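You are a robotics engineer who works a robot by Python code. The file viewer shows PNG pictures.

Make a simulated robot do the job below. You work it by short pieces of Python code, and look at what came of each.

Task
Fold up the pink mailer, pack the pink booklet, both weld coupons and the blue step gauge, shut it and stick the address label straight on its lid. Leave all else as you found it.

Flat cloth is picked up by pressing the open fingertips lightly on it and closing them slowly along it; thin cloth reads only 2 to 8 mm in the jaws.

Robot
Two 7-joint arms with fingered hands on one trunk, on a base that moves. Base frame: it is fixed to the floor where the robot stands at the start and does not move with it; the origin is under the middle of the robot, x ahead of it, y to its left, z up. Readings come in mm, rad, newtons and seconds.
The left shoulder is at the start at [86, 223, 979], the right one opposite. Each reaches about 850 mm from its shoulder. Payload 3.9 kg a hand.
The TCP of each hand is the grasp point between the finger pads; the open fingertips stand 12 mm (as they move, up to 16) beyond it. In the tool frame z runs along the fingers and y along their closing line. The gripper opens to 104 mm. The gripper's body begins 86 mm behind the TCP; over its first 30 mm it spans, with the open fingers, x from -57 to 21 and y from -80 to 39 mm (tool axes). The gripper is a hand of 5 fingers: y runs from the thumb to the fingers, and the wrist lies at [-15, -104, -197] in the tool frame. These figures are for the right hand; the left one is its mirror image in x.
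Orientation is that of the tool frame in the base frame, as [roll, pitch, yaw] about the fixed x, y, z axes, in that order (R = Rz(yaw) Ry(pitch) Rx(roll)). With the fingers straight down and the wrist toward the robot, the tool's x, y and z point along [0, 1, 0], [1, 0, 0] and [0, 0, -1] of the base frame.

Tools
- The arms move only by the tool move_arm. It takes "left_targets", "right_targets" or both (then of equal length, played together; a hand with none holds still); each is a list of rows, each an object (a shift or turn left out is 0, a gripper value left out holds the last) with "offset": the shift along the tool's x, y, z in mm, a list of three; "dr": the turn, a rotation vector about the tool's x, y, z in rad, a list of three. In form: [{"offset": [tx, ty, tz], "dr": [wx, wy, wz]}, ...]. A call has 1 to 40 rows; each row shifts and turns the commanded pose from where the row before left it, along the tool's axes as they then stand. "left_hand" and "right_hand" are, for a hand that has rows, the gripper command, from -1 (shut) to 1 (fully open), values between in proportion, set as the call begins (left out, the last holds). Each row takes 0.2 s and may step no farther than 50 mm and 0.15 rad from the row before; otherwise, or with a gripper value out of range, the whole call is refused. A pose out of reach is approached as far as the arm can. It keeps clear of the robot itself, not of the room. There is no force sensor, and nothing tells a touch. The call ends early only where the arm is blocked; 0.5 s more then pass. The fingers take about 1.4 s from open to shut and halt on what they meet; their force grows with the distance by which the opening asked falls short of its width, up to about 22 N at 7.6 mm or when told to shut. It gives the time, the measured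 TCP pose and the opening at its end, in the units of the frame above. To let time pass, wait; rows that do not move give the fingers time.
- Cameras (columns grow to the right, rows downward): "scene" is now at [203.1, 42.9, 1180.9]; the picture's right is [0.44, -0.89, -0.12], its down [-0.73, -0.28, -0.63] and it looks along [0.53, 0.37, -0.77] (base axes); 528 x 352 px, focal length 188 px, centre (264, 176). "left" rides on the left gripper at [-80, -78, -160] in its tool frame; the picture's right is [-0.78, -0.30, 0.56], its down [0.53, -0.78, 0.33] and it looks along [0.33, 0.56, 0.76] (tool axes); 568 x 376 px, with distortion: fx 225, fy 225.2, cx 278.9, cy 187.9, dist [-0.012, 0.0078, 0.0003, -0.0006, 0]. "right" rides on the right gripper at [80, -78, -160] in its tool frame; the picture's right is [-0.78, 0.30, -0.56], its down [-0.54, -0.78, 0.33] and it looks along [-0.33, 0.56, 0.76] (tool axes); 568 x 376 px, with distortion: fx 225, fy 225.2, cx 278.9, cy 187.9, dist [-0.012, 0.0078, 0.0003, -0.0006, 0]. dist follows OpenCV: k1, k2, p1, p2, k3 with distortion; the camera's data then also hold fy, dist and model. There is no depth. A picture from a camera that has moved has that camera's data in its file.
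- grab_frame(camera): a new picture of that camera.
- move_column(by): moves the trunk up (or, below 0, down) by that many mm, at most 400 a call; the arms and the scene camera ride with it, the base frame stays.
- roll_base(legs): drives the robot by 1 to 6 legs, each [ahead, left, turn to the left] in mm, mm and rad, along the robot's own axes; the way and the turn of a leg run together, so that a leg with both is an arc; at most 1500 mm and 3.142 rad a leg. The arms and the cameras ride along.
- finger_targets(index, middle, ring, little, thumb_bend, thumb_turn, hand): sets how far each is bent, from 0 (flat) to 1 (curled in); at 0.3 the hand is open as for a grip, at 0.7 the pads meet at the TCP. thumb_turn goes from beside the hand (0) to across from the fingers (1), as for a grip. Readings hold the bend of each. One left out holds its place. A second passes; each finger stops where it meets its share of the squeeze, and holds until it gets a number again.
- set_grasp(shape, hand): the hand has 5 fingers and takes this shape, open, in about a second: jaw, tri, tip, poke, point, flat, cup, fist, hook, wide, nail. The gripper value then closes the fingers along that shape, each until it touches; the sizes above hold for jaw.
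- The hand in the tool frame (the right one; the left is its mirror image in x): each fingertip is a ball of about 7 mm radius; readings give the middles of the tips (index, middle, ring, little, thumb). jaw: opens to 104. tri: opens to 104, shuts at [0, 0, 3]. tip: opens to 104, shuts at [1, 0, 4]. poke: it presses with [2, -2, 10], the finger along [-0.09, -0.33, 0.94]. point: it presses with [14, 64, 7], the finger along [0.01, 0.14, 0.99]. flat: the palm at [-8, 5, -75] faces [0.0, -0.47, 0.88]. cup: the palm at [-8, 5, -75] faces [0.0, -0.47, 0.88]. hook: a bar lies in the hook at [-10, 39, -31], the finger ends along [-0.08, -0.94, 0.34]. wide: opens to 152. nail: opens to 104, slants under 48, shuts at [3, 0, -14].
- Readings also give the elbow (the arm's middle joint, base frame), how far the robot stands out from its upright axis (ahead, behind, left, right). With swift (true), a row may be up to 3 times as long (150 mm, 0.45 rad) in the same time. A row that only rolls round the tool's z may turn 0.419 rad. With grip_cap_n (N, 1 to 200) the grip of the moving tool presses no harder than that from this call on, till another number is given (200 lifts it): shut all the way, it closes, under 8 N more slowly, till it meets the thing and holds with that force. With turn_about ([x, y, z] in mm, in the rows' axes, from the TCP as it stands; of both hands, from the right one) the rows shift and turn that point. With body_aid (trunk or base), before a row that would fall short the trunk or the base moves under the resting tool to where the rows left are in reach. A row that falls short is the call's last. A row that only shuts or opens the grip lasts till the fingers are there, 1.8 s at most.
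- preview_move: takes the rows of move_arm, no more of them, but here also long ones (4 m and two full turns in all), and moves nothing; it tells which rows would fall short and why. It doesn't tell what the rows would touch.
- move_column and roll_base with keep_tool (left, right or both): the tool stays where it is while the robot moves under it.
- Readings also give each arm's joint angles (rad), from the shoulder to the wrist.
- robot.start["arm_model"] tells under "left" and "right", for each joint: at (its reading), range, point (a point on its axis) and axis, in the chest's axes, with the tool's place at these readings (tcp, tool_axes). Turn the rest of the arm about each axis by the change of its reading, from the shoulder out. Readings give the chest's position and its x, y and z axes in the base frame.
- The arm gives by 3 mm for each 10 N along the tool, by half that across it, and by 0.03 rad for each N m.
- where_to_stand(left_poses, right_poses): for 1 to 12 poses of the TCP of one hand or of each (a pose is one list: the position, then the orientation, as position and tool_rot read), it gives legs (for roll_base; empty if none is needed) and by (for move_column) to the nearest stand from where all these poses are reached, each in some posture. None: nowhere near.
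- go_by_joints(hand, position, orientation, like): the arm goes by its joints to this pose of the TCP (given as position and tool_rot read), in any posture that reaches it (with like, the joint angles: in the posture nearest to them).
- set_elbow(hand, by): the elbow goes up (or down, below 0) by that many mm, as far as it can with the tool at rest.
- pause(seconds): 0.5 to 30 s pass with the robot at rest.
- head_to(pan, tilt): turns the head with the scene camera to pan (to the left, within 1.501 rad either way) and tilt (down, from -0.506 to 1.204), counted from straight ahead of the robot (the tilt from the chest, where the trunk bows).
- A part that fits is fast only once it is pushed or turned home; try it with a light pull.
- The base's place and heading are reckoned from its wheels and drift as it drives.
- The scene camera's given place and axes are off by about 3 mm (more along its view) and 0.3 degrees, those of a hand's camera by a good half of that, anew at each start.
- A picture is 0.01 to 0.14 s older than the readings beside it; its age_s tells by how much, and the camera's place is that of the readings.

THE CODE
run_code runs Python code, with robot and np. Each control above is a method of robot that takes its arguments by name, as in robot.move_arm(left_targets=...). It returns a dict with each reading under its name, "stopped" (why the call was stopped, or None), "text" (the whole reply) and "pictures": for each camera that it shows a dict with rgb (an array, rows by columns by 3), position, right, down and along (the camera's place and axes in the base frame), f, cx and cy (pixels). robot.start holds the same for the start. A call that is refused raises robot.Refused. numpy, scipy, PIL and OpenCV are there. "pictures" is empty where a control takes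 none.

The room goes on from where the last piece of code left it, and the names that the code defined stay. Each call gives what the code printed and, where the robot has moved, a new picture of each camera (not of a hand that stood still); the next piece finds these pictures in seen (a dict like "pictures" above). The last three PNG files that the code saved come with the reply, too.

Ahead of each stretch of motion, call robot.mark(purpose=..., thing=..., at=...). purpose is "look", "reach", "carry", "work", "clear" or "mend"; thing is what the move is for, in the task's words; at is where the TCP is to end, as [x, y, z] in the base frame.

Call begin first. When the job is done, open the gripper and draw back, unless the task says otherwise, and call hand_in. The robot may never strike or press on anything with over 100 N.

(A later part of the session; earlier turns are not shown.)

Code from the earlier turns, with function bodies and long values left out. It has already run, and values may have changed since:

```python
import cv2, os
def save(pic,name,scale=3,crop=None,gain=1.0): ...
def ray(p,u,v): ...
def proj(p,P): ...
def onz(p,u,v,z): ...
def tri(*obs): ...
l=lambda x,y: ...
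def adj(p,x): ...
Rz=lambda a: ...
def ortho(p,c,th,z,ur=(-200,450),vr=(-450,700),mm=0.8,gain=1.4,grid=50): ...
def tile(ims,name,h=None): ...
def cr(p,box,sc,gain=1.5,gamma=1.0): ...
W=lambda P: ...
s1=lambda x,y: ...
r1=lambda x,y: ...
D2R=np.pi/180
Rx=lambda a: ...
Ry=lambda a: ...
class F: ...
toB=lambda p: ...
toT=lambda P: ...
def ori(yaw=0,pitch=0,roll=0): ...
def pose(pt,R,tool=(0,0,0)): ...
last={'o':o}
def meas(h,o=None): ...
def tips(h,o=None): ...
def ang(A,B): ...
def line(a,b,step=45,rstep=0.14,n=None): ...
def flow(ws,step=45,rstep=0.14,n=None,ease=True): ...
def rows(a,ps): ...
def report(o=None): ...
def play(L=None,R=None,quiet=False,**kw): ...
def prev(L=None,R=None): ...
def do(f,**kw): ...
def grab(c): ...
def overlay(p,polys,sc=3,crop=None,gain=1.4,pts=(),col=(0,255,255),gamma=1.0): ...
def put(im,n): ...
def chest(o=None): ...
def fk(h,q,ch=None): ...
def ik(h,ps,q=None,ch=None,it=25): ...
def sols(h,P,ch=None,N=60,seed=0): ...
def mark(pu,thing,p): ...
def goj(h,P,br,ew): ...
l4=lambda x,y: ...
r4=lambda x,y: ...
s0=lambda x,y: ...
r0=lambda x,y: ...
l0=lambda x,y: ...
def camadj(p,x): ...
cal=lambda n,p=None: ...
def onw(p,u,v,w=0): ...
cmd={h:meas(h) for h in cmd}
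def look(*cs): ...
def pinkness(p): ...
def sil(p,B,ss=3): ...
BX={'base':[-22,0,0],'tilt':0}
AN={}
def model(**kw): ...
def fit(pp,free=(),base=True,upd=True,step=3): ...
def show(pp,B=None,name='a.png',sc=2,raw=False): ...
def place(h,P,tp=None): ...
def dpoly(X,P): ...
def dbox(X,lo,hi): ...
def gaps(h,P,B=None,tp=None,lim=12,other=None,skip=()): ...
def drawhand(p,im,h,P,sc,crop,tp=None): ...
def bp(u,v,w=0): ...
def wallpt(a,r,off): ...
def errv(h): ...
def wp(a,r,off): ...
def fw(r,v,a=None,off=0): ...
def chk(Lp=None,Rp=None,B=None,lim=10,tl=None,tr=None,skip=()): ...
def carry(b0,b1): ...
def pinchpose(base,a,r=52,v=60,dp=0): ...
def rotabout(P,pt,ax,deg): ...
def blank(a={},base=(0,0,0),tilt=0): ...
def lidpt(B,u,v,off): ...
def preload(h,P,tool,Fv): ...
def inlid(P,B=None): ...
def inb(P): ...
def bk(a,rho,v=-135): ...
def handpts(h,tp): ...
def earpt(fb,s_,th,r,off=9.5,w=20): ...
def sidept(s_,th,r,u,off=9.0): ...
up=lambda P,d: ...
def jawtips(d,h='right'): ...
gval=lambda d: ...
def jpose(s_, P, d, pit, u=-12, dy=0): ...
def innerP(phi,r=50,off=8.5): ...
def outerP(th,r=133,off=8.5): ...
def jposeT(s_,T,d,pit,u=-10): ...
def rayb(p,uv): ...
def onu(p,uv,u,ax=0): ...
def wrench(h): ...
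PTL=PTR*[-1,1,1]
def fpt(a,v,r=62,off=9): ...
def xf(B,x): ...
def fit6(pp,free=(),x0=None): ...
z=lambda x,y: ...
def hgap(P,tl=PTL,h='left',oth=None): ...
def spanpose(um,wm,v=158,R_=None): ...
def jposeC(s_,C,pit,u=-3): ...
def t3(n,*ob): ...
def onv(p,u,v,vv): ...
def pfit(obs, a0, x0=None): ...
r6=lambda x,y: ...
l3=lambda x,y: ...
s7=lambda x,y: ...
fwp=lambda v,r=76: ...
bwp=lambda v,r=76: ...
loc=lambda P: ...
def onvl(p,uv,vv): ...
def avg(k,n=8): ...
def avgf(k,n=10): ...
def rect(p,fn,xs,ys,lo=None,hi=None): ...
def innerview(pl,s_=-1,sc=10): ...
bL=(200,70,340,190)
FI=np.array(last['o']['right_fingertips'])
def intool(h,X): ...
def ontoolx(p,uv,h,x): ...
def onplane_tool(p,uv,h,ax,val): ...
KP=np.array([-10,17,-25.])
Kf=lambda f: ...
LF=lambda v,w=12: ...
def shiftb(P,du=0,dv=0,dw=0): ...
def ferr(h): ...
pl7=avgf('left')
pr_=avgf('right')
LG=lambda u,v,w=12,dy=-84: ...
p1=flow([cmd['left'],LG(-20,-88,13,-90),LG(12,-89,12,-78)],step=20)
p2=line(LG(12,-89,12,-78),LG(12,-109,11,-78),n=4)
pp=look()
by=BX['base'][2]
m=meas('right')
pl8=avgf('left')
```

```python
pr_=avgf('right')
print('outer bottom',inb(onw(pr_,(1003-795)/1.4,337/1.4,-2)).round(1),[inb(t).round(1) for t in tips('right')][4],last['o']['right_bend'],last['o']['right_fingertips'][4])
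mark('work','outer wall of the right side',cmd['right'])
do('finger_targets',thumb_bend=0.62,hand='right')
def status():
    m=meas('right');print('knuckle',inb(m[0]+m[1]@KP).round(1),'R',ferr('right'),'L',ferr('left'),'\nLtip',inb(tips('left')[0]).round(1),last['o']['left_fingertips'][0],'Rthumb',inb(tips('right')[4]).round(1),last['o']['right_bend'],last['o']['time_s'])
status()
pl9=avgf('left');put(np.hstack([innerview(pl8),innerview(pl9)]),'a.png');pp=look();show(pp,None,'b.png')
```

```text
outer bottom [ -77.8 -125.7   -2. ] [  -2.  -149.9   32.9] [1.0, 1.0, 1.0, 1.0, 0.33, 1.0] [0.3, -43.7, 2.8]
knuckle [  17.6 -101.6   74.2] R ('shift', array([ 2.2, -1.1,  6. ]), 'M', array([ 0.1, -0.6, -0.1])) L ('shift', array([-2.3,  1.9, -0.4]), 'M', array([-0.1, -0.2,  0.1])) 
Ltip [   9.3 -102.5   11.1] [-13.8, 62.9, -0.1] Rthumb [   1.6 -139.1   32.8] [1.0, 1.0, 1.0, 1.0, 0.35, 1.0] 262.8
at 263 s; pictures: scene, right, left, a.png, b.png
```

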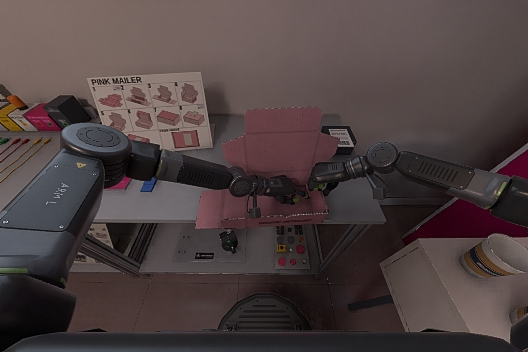

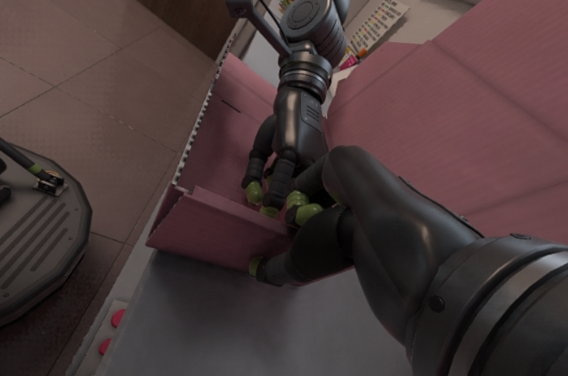

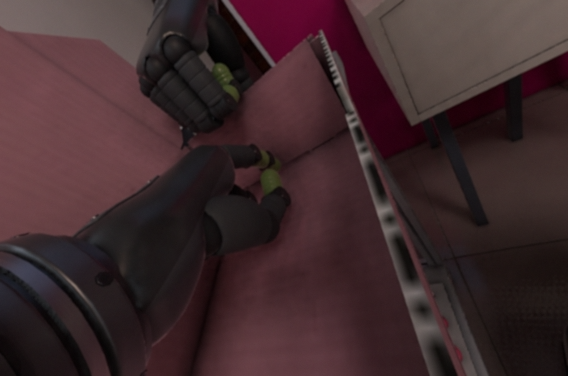

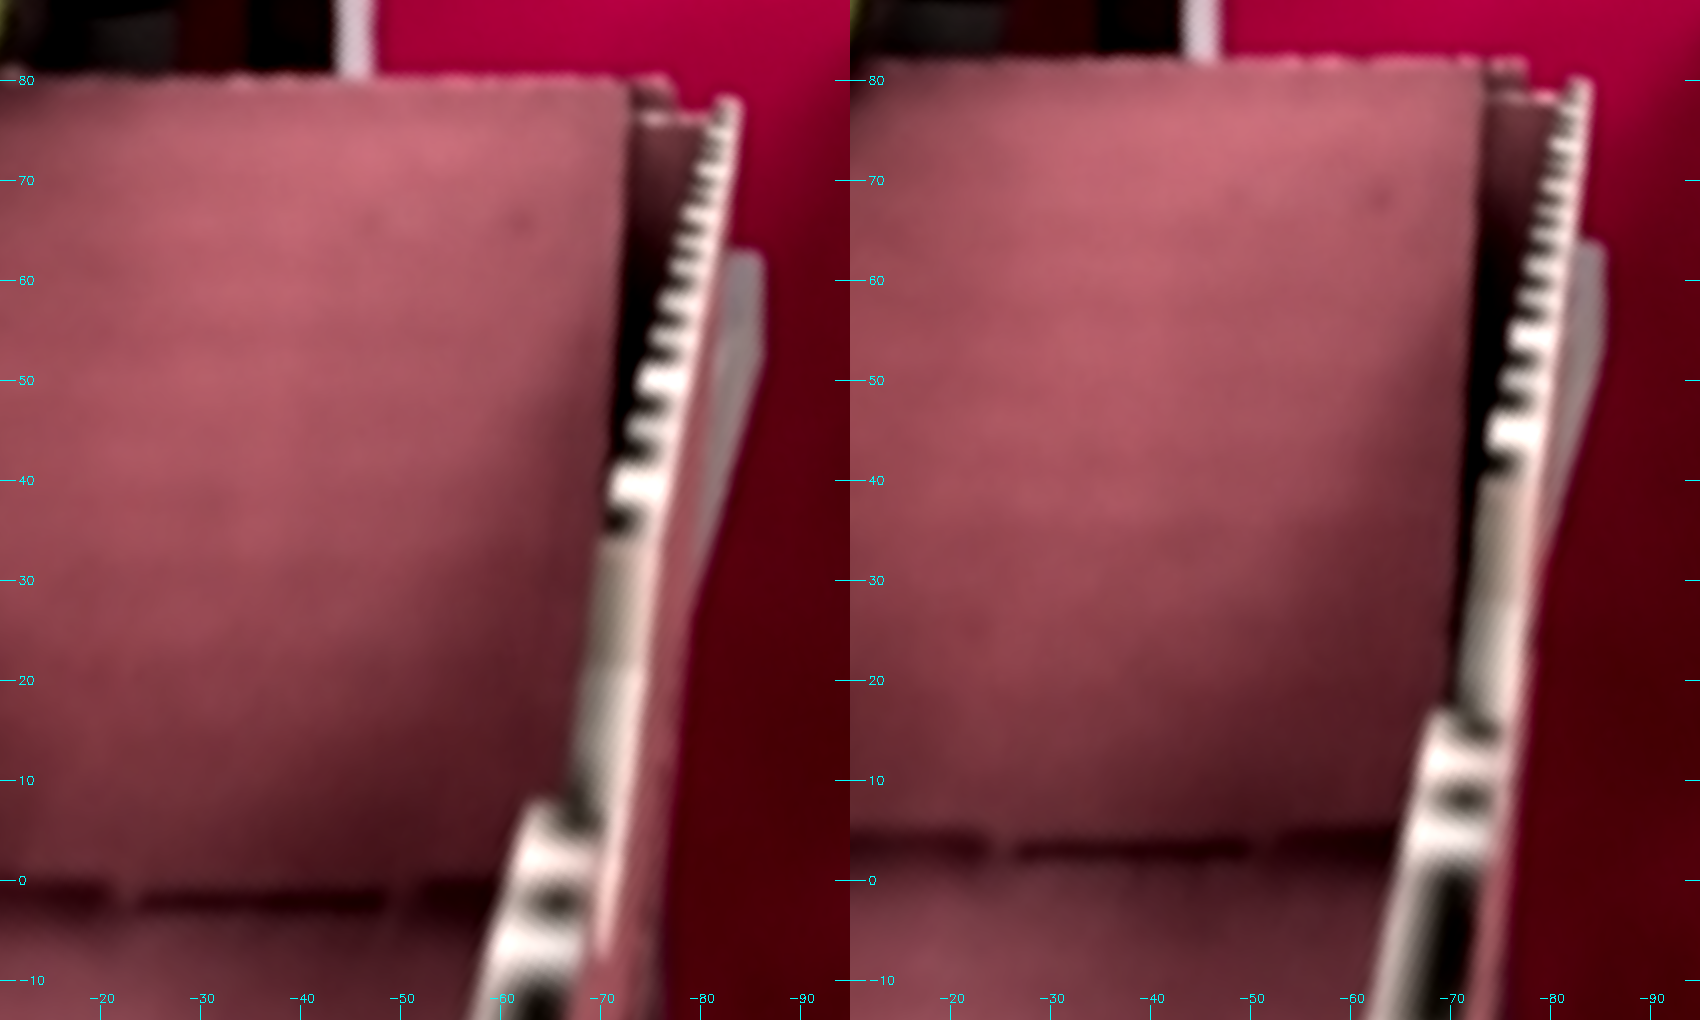

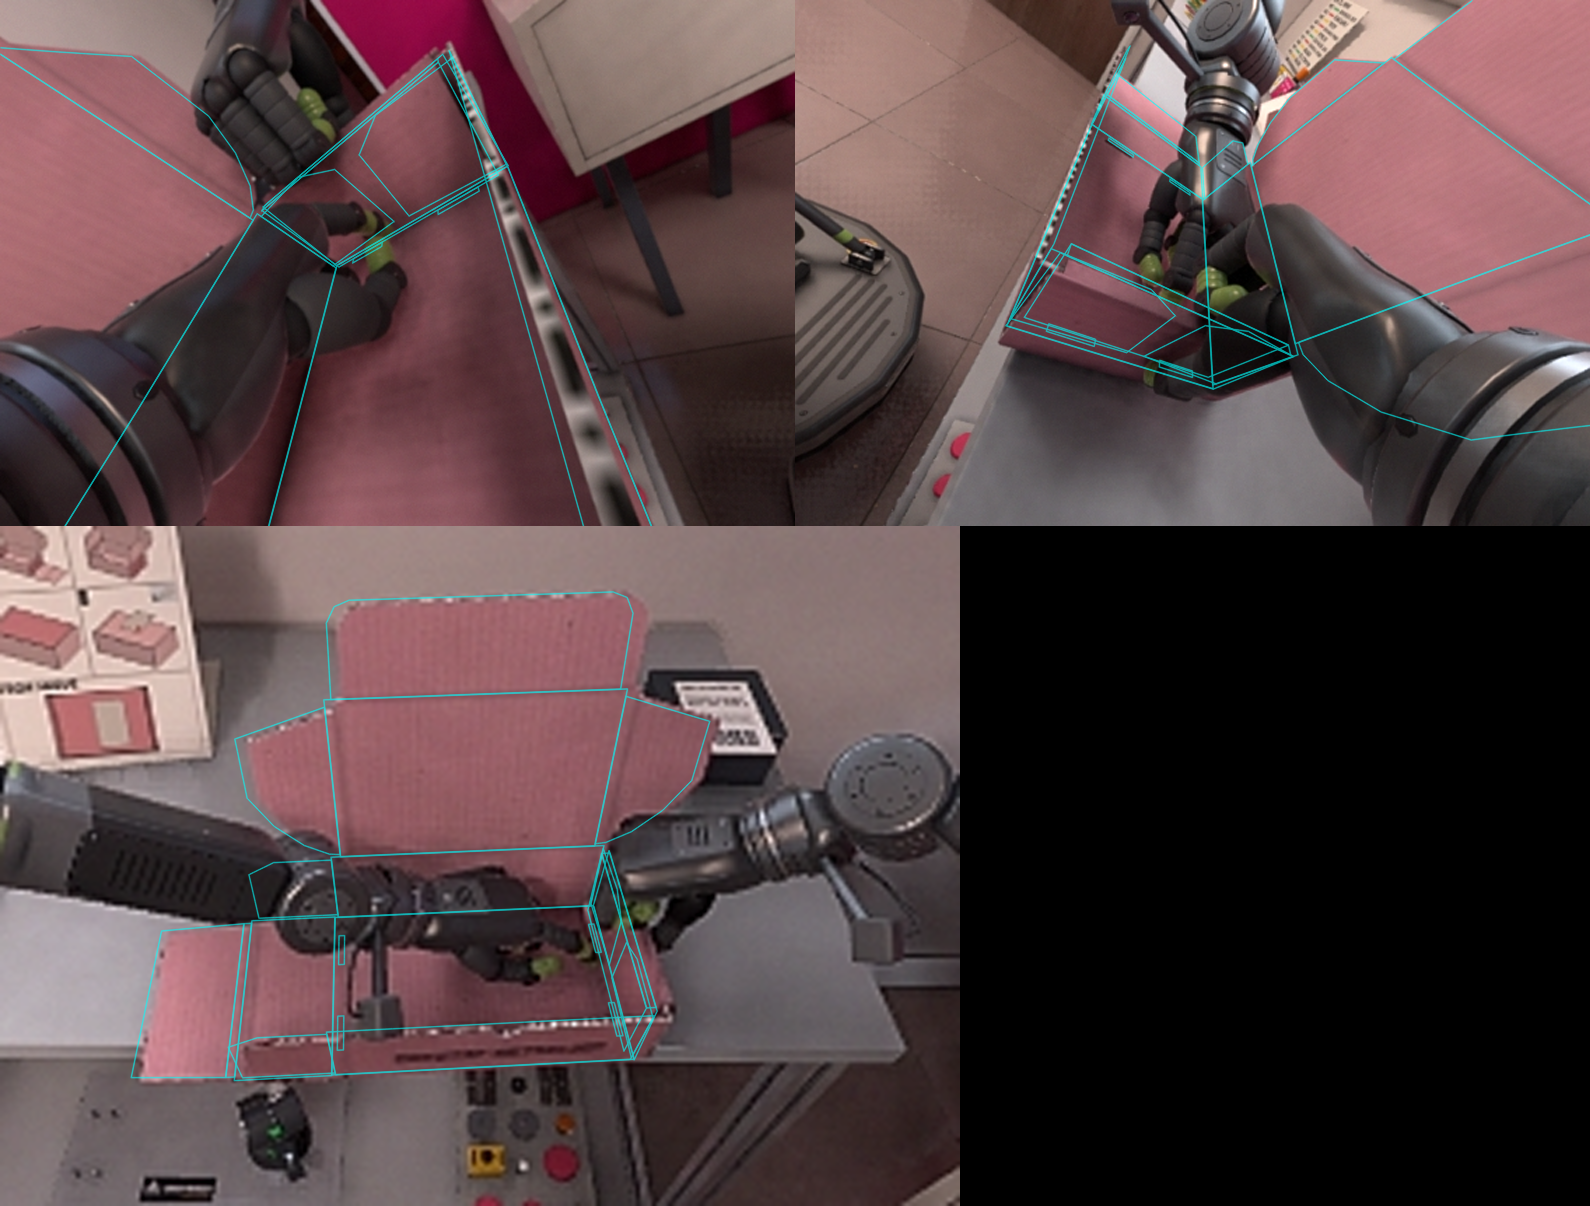

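```python
pr_=avgf('right');q=inb(onw(pr_,146.5,245,-2));print('outer bottom',q.round(1))
def rebase(du,dv,dy=0):
    sh=Rz(BX['base'][2]*D2R)@np.array([du,dv,0.]);BX['base']=[BX['base'][0]+sh[0],BX['base'][1]+sh[1],BX['base'][2]+dy]
rebase(0,q[1]+121.5);status()
c0=cmd['left'];print(inb(c0[0]+c0[1]@PTL[0]))
tgt=shiftb(c0,0,-111-inb(c0[0]+c0[1]@PTL[0])[1],0)
mark('work','foot of the right inner panel',tgt)
play(line(c0,tgt,n=3),None,quiet=True);status()
pl10=avgf('left');put(np.hstack([innerview(pl9),innerview(pl10)]),'a.png');pp=look();show(pp,None,'b.png')
```

```text
outer bottom [ -77.1 -129.3   -2. ]
knuckle [ 17.6 -93.7  74.2] R ('shift', array([ 2.2, -1.1,  6. ]), 'M', array([ 0.1, -0.6, -0.1])) L ('shift', array([-2.3,  1.9, -0.4]), 'M', array([-0.1, -0.2,  0.1])) 
Ltip [  9.3 -94.6  11.1] [-13.8, 62.9, -0.1] Rthumb [   1.6 -131.3   32.8] [1.0, 1.0, 1.0, 1.0, 0.35, 1.0] 262.8
[ 12.2 -95.5  11. ]
knuckle [ 15.8 -95.3  72.1] R ('shift', array([ 0.4, -3. ,  4. ]), 'M', array([-0.2, -0.4,  0.1])) L ('shift', array([-1.8,  0.3,  1.4]), 'M', array([-0.3, -0.2,  0.1])) 
Ltip [   9.4 -112.7   13.5] [-14.4, 64.0, 0.2] Rthumb [   0.2 -138.9   29.4] [1.0, 0.97, 1.0, 1.0, 0.35, 1.0] 263.9
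at 264 s; pictures: scene, right, left, a.png, b.png
```

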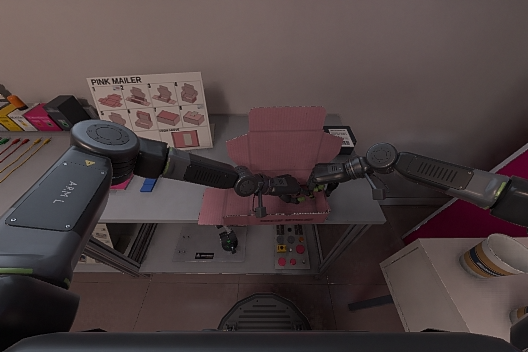

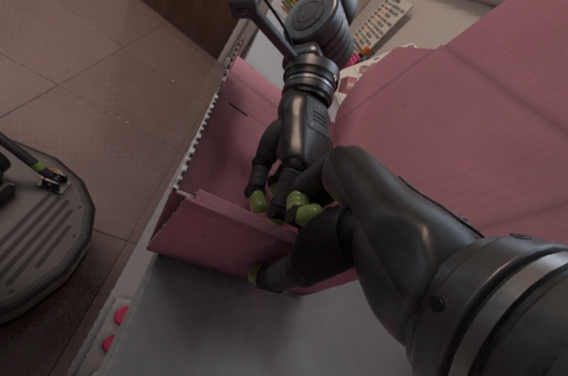

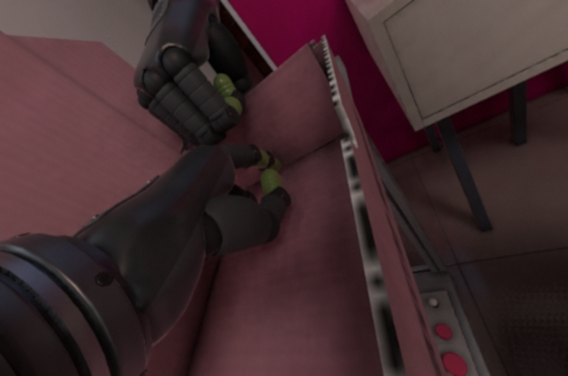

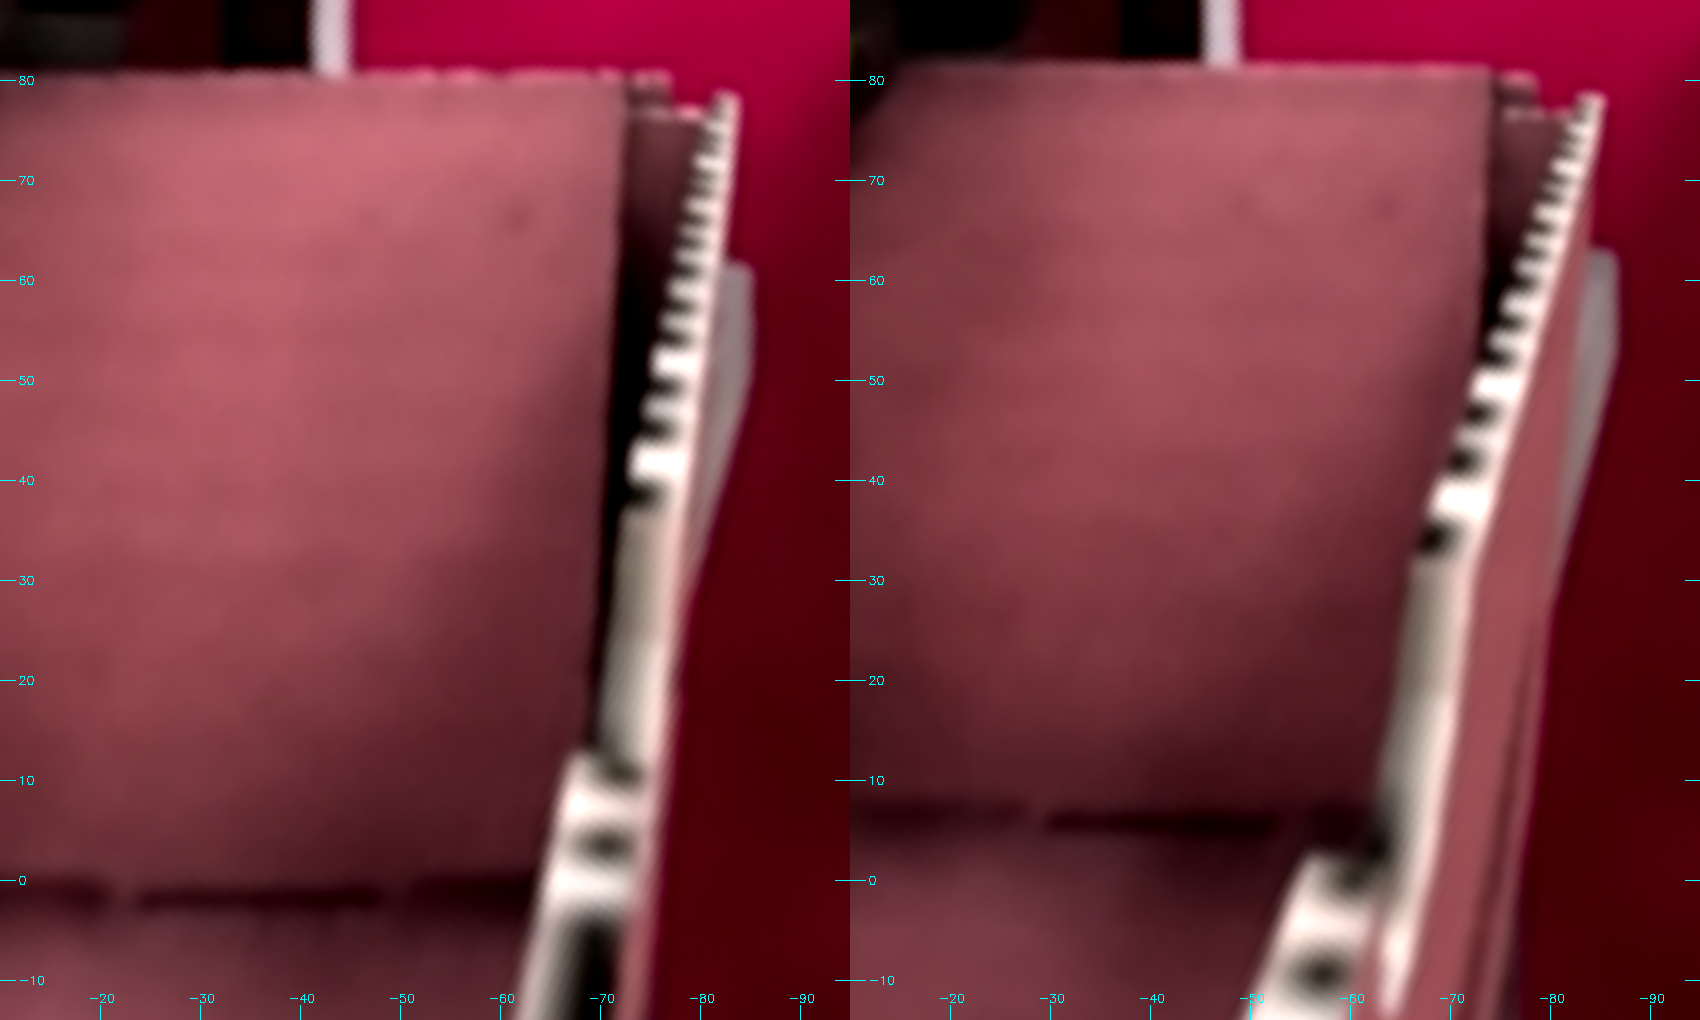

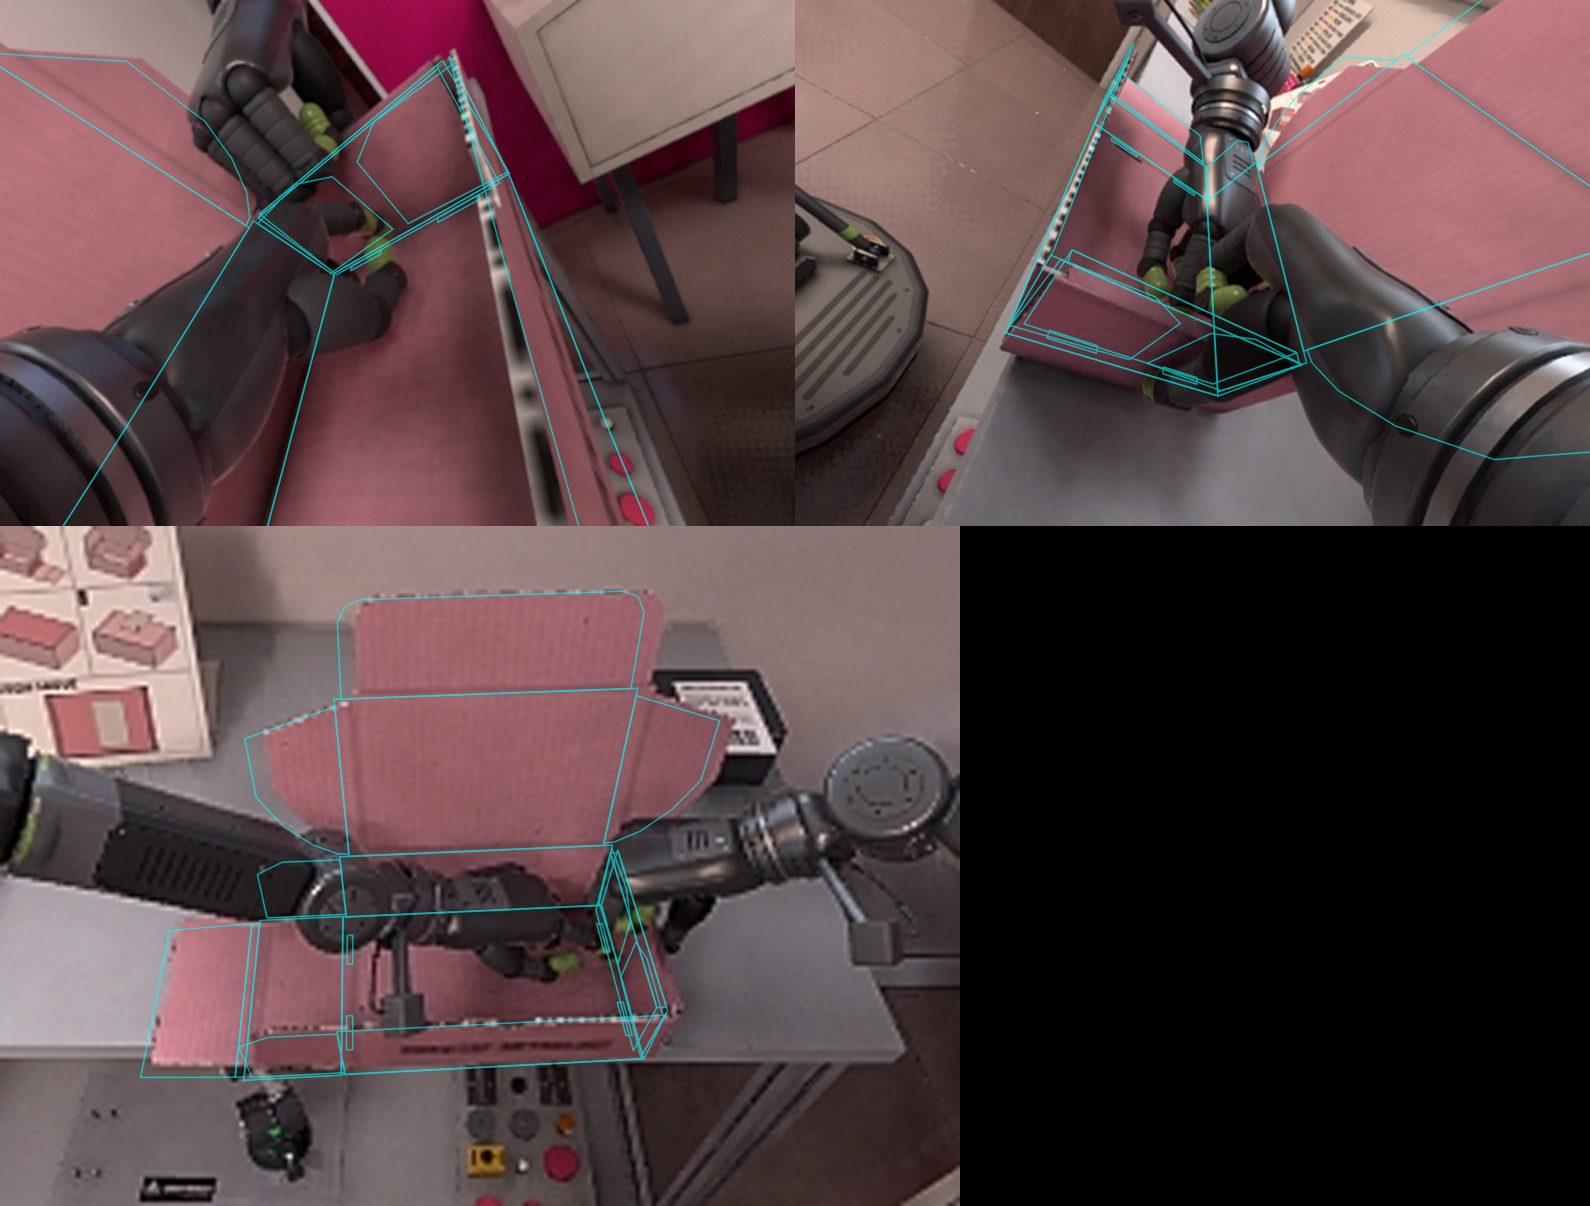

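```python
rebase(0,-7.5)
def footview(pl,sc=14):
    xs=np.arange(-5,-80,-1/sc);ys=np.arange(22,-14,-1/sc)
    im=np.ascontiguousarray(rect(pl,lambda a,b:np.c_[a,np.full_like(a,-112.),b],xs,ys,20,80))
    for w in range(-10,22,5):
        y=int((22-w)*sc);cv2.line(im,(0,y),(15,y),(0,255,255),1);cv2.putText(im,str(w),(18,y+4),0,0.4,(0,255,255))
    return im
c0=cmd['left'];tgt=shiftb(c0,0,10,2)
mark('clear','right inner panel',tgt)
play(line(c0,tgt,n=2),None,quiet=True);status()
pl11=avgf('left');put(np.hstack([innerview(pl10),innerview(pl11)]),'a.png');put(np.vstack([footview(pl10),footview(pl11)]),'b.png')
```

```text
knuckle [ 15.4 -85.9  70.4] R ('shift', array([-0.2, -1.1,  2.4]), 'M', array([-0.3, -0.3,  0.1])) L ('shift', array([-1.5, -2.3, -0.3]), 'M', array([ 0. , -0.2,  0.1])) 
Ltip [  10.8 -100.1   16.3] [-13.8, 67.1, -2.0] Rthumb [  -1.2 -127.3   27.9] [1.0, 0.98, 1.0, 1.0, 0.35, 1.0] 264.9
at 265 s; pictures: scene, left, a.png, b.png
```

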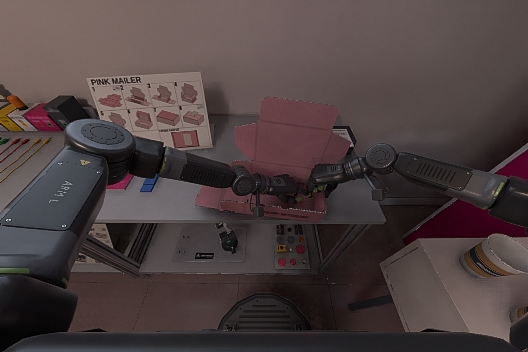

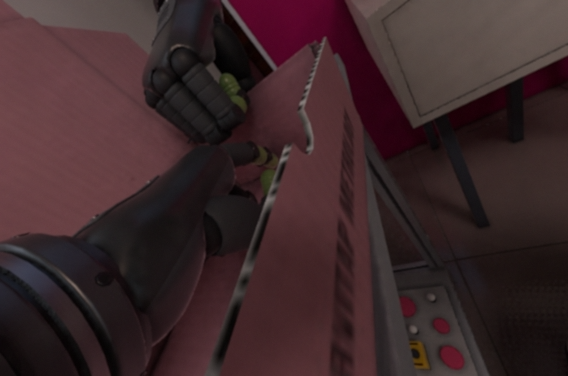

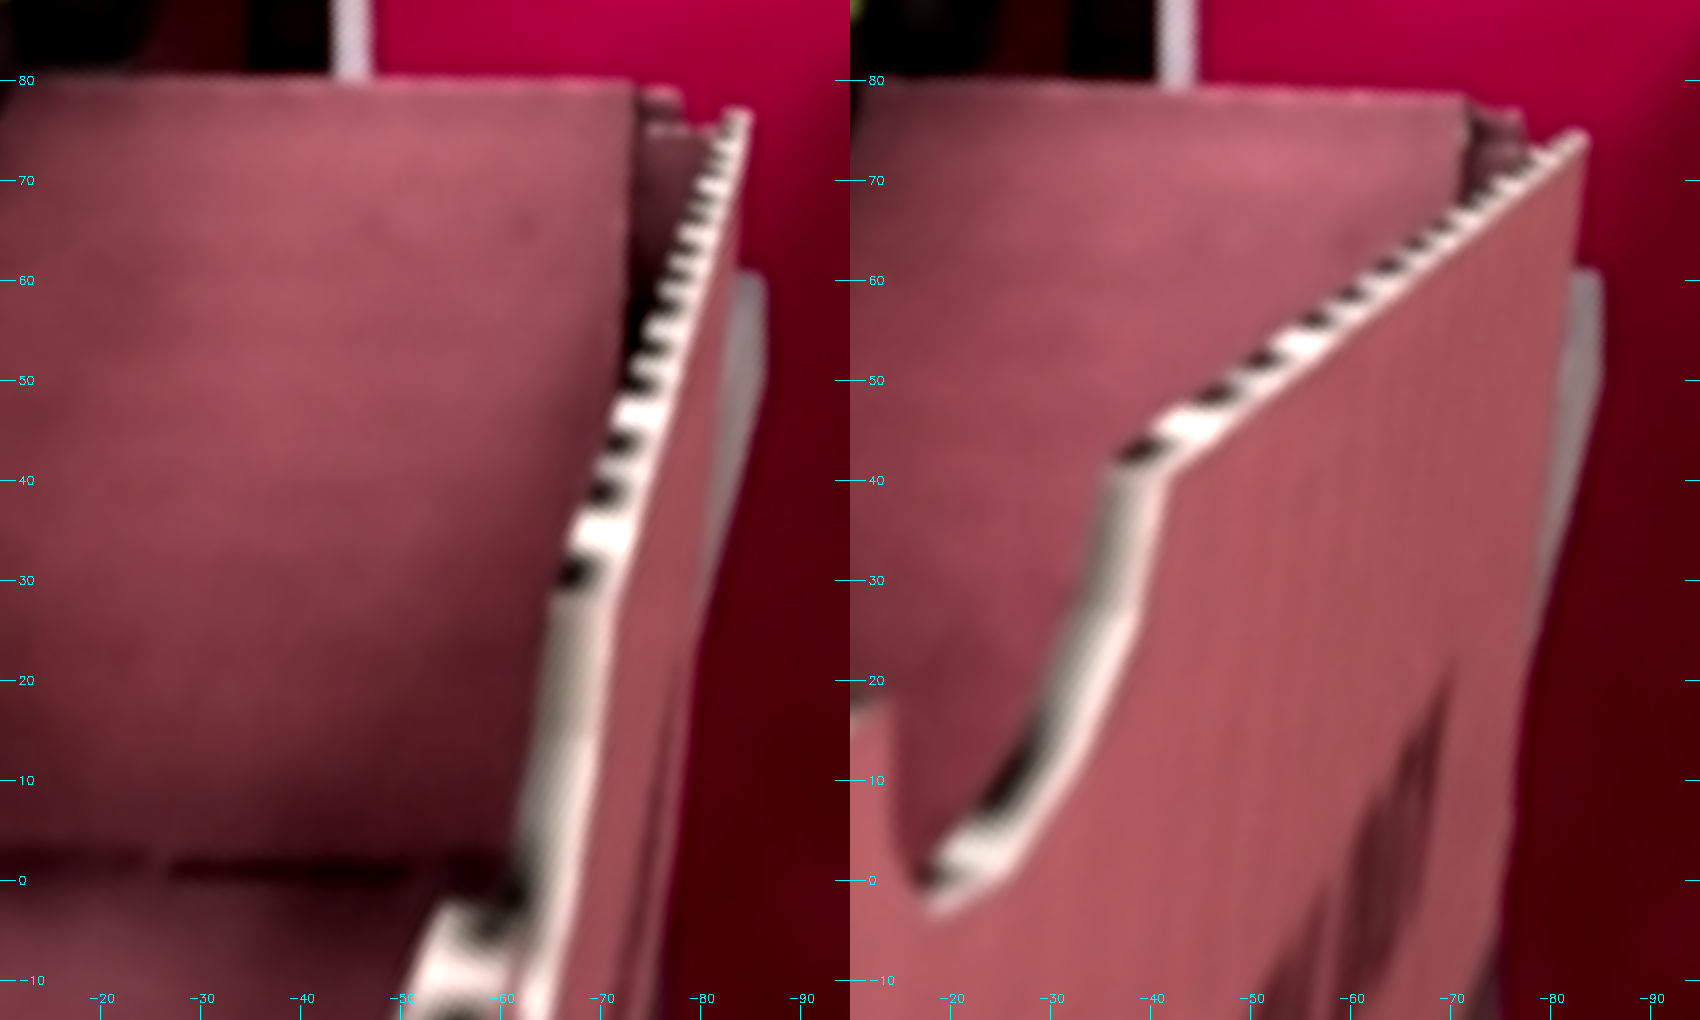

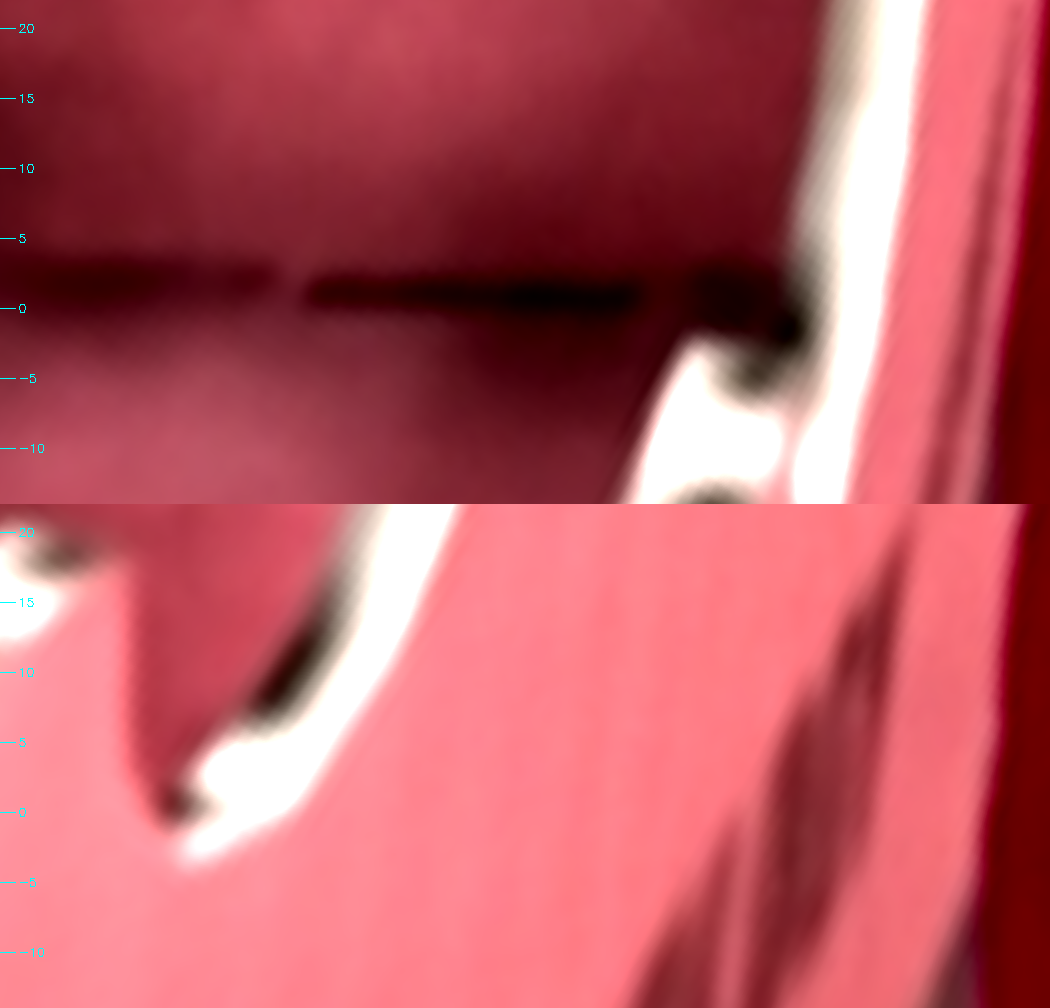

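```python
pp=look();B6,x6=fit6(pp,['b'])
show(pp,B6,'a.png');pr_=avgf('right')
put(np.hstack([cr(pr_,(130,150,330,320),4,2.2),cr(pl11,(160,20,360,190),4,2.6)]),'b.png')
```

```text
shift [16.5  1.5 12.6] rot [ 3.2 -1.1 -8.3] {'b': np.float64(83.5)} cost 72587 53336
at 265 s; pictures: a.png, b.png
```

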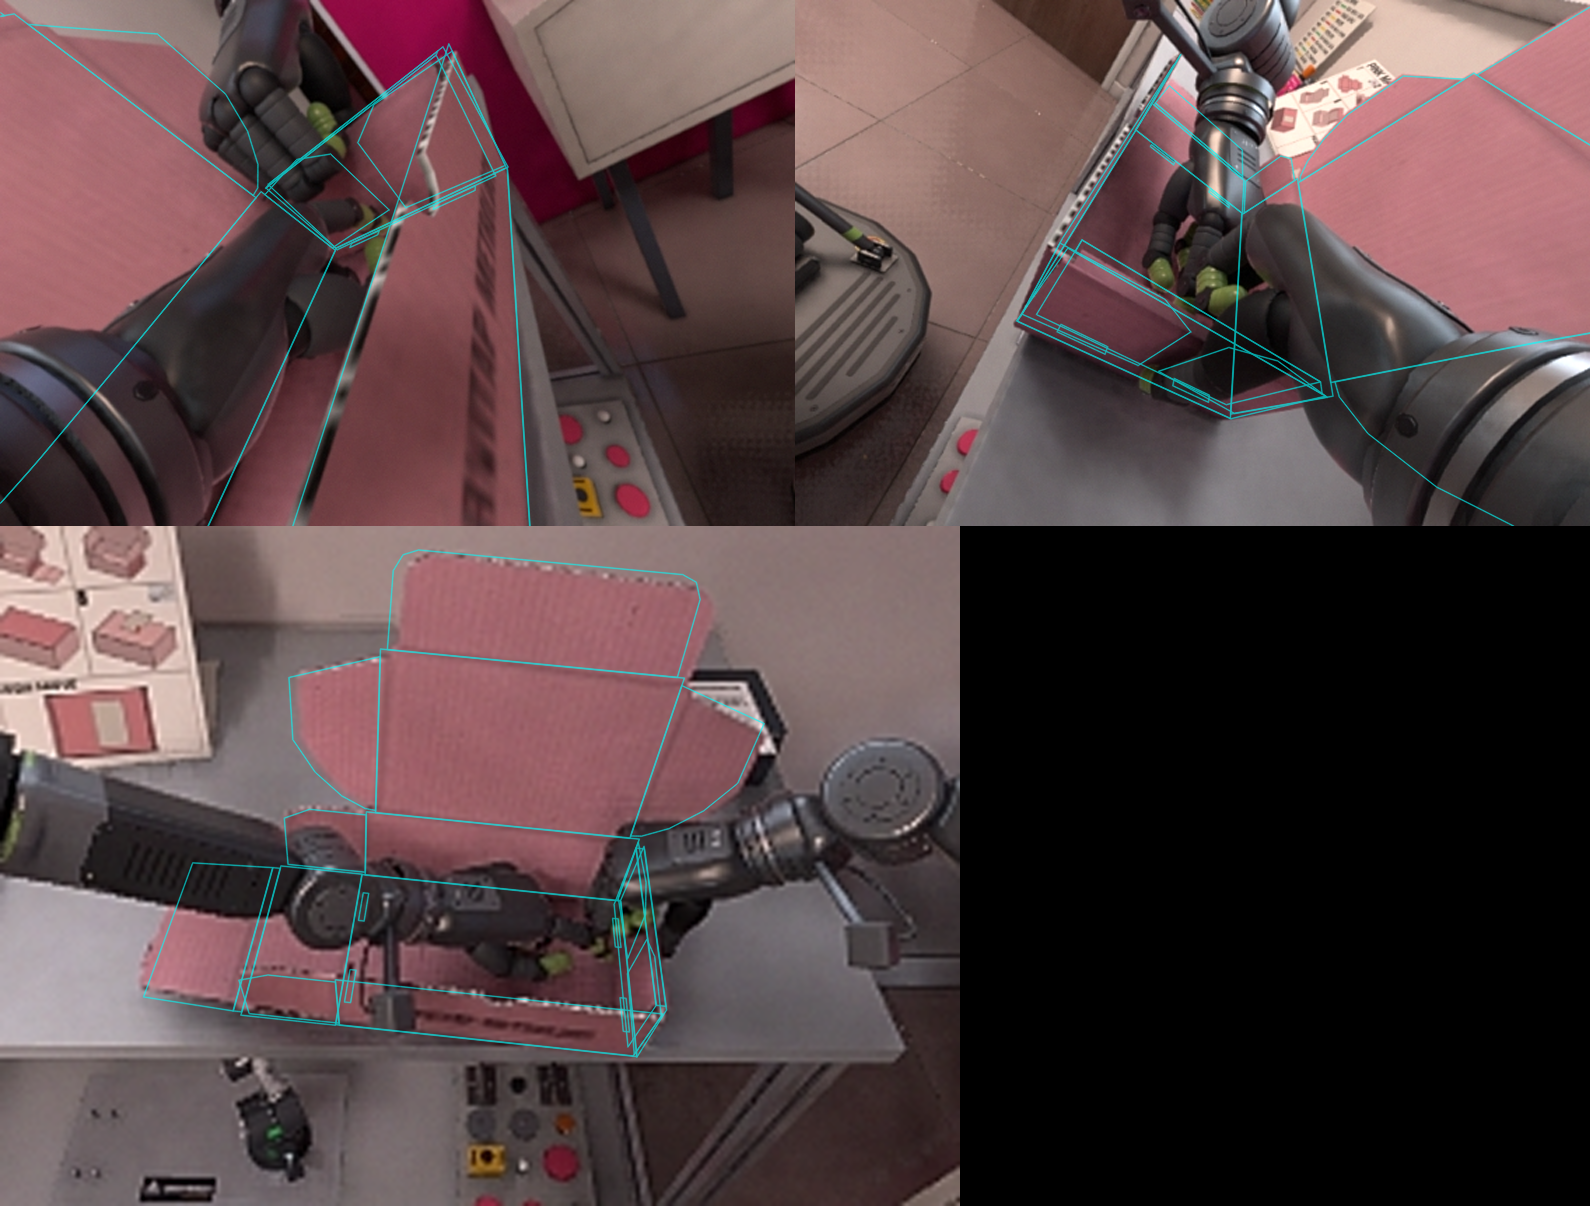

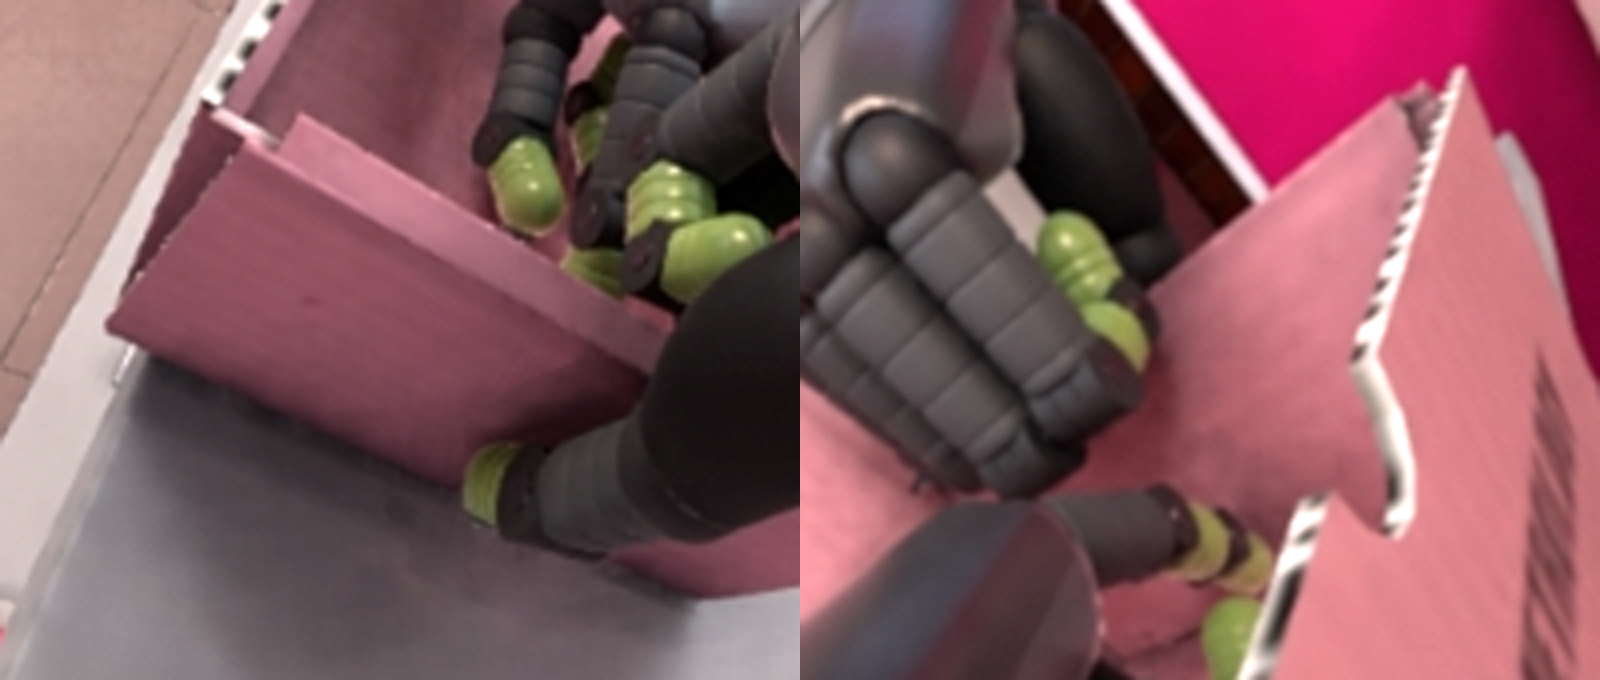

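```python
tgt=shiftb(cmd['right'],-6,-22,52)
mark('clear','right side wall',tgt)
do('finger_targets',thumb_bend=0.22,hand='right')
play(None,flow([cmd['right'],shiftb(cmd['right'],0,0,14),tgt],step=25),quiet=True);status()
pp=look();rebase(16,0,-8.3);AN['b']=85;fit(pp,['b']);by=BX['base'][2];status()
show(pp,None,'a.png');pr_=avgf('right');pl12=avgf('left')
put(np.hstack([cr(pr_,(130,150,330,320),4,2.2),cr(pl12,(180,20,380,190),4,2.6)]),'b.png')
```

```text
knuckle [   9.8 -109.4  119.5] R ('shift', array([ 0.1, -2.3, -0.6]), 'M', array([ 0.1, -0.1,  0. ])) L ('shift', array([-0.5, -2.3,  0.9]), 'M', array([ 0. , -0.2,  0.1])) 
Ltip [ 10.9 -96.2  14.2] [-13.9, 62.2, -0.2] Rthumb [ -13.7 -180.8   75.2] [1.0, 1.0, 1.0, 1.0, 0.3, 0.98] 267.4
base [-73.9 -68.1  -7.4] tilt 0 {'f': 87.0, 'fl': 0.0, 'b': 84.4, 'lid': -0.6, 'ebR': 90.0, 'efR': 90.0, 'oR': 90.0, 'iR': 180.0}
knuckle [   6.5 -101.8  119.5] R ('shift', array([ 0.5, -2.2, -0.6]), 'M', array([ 0.1, -0.1,  0. ])) L ('shift', array([-0.1, -2.3,  0.9]), 'M', array([ 0. , -0.2,  0.1])) 
Ltip [  5.3 -88.6  14.2] [-13.9, 62.2, -0.2] Rthumb [  -4.  -176.3   75.2] [1.0, 1.0, 1.0, 1.0, 0.3, 0.98] 267.4
at 267 s; pictures: scene, right, left, a.png, b.png
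```

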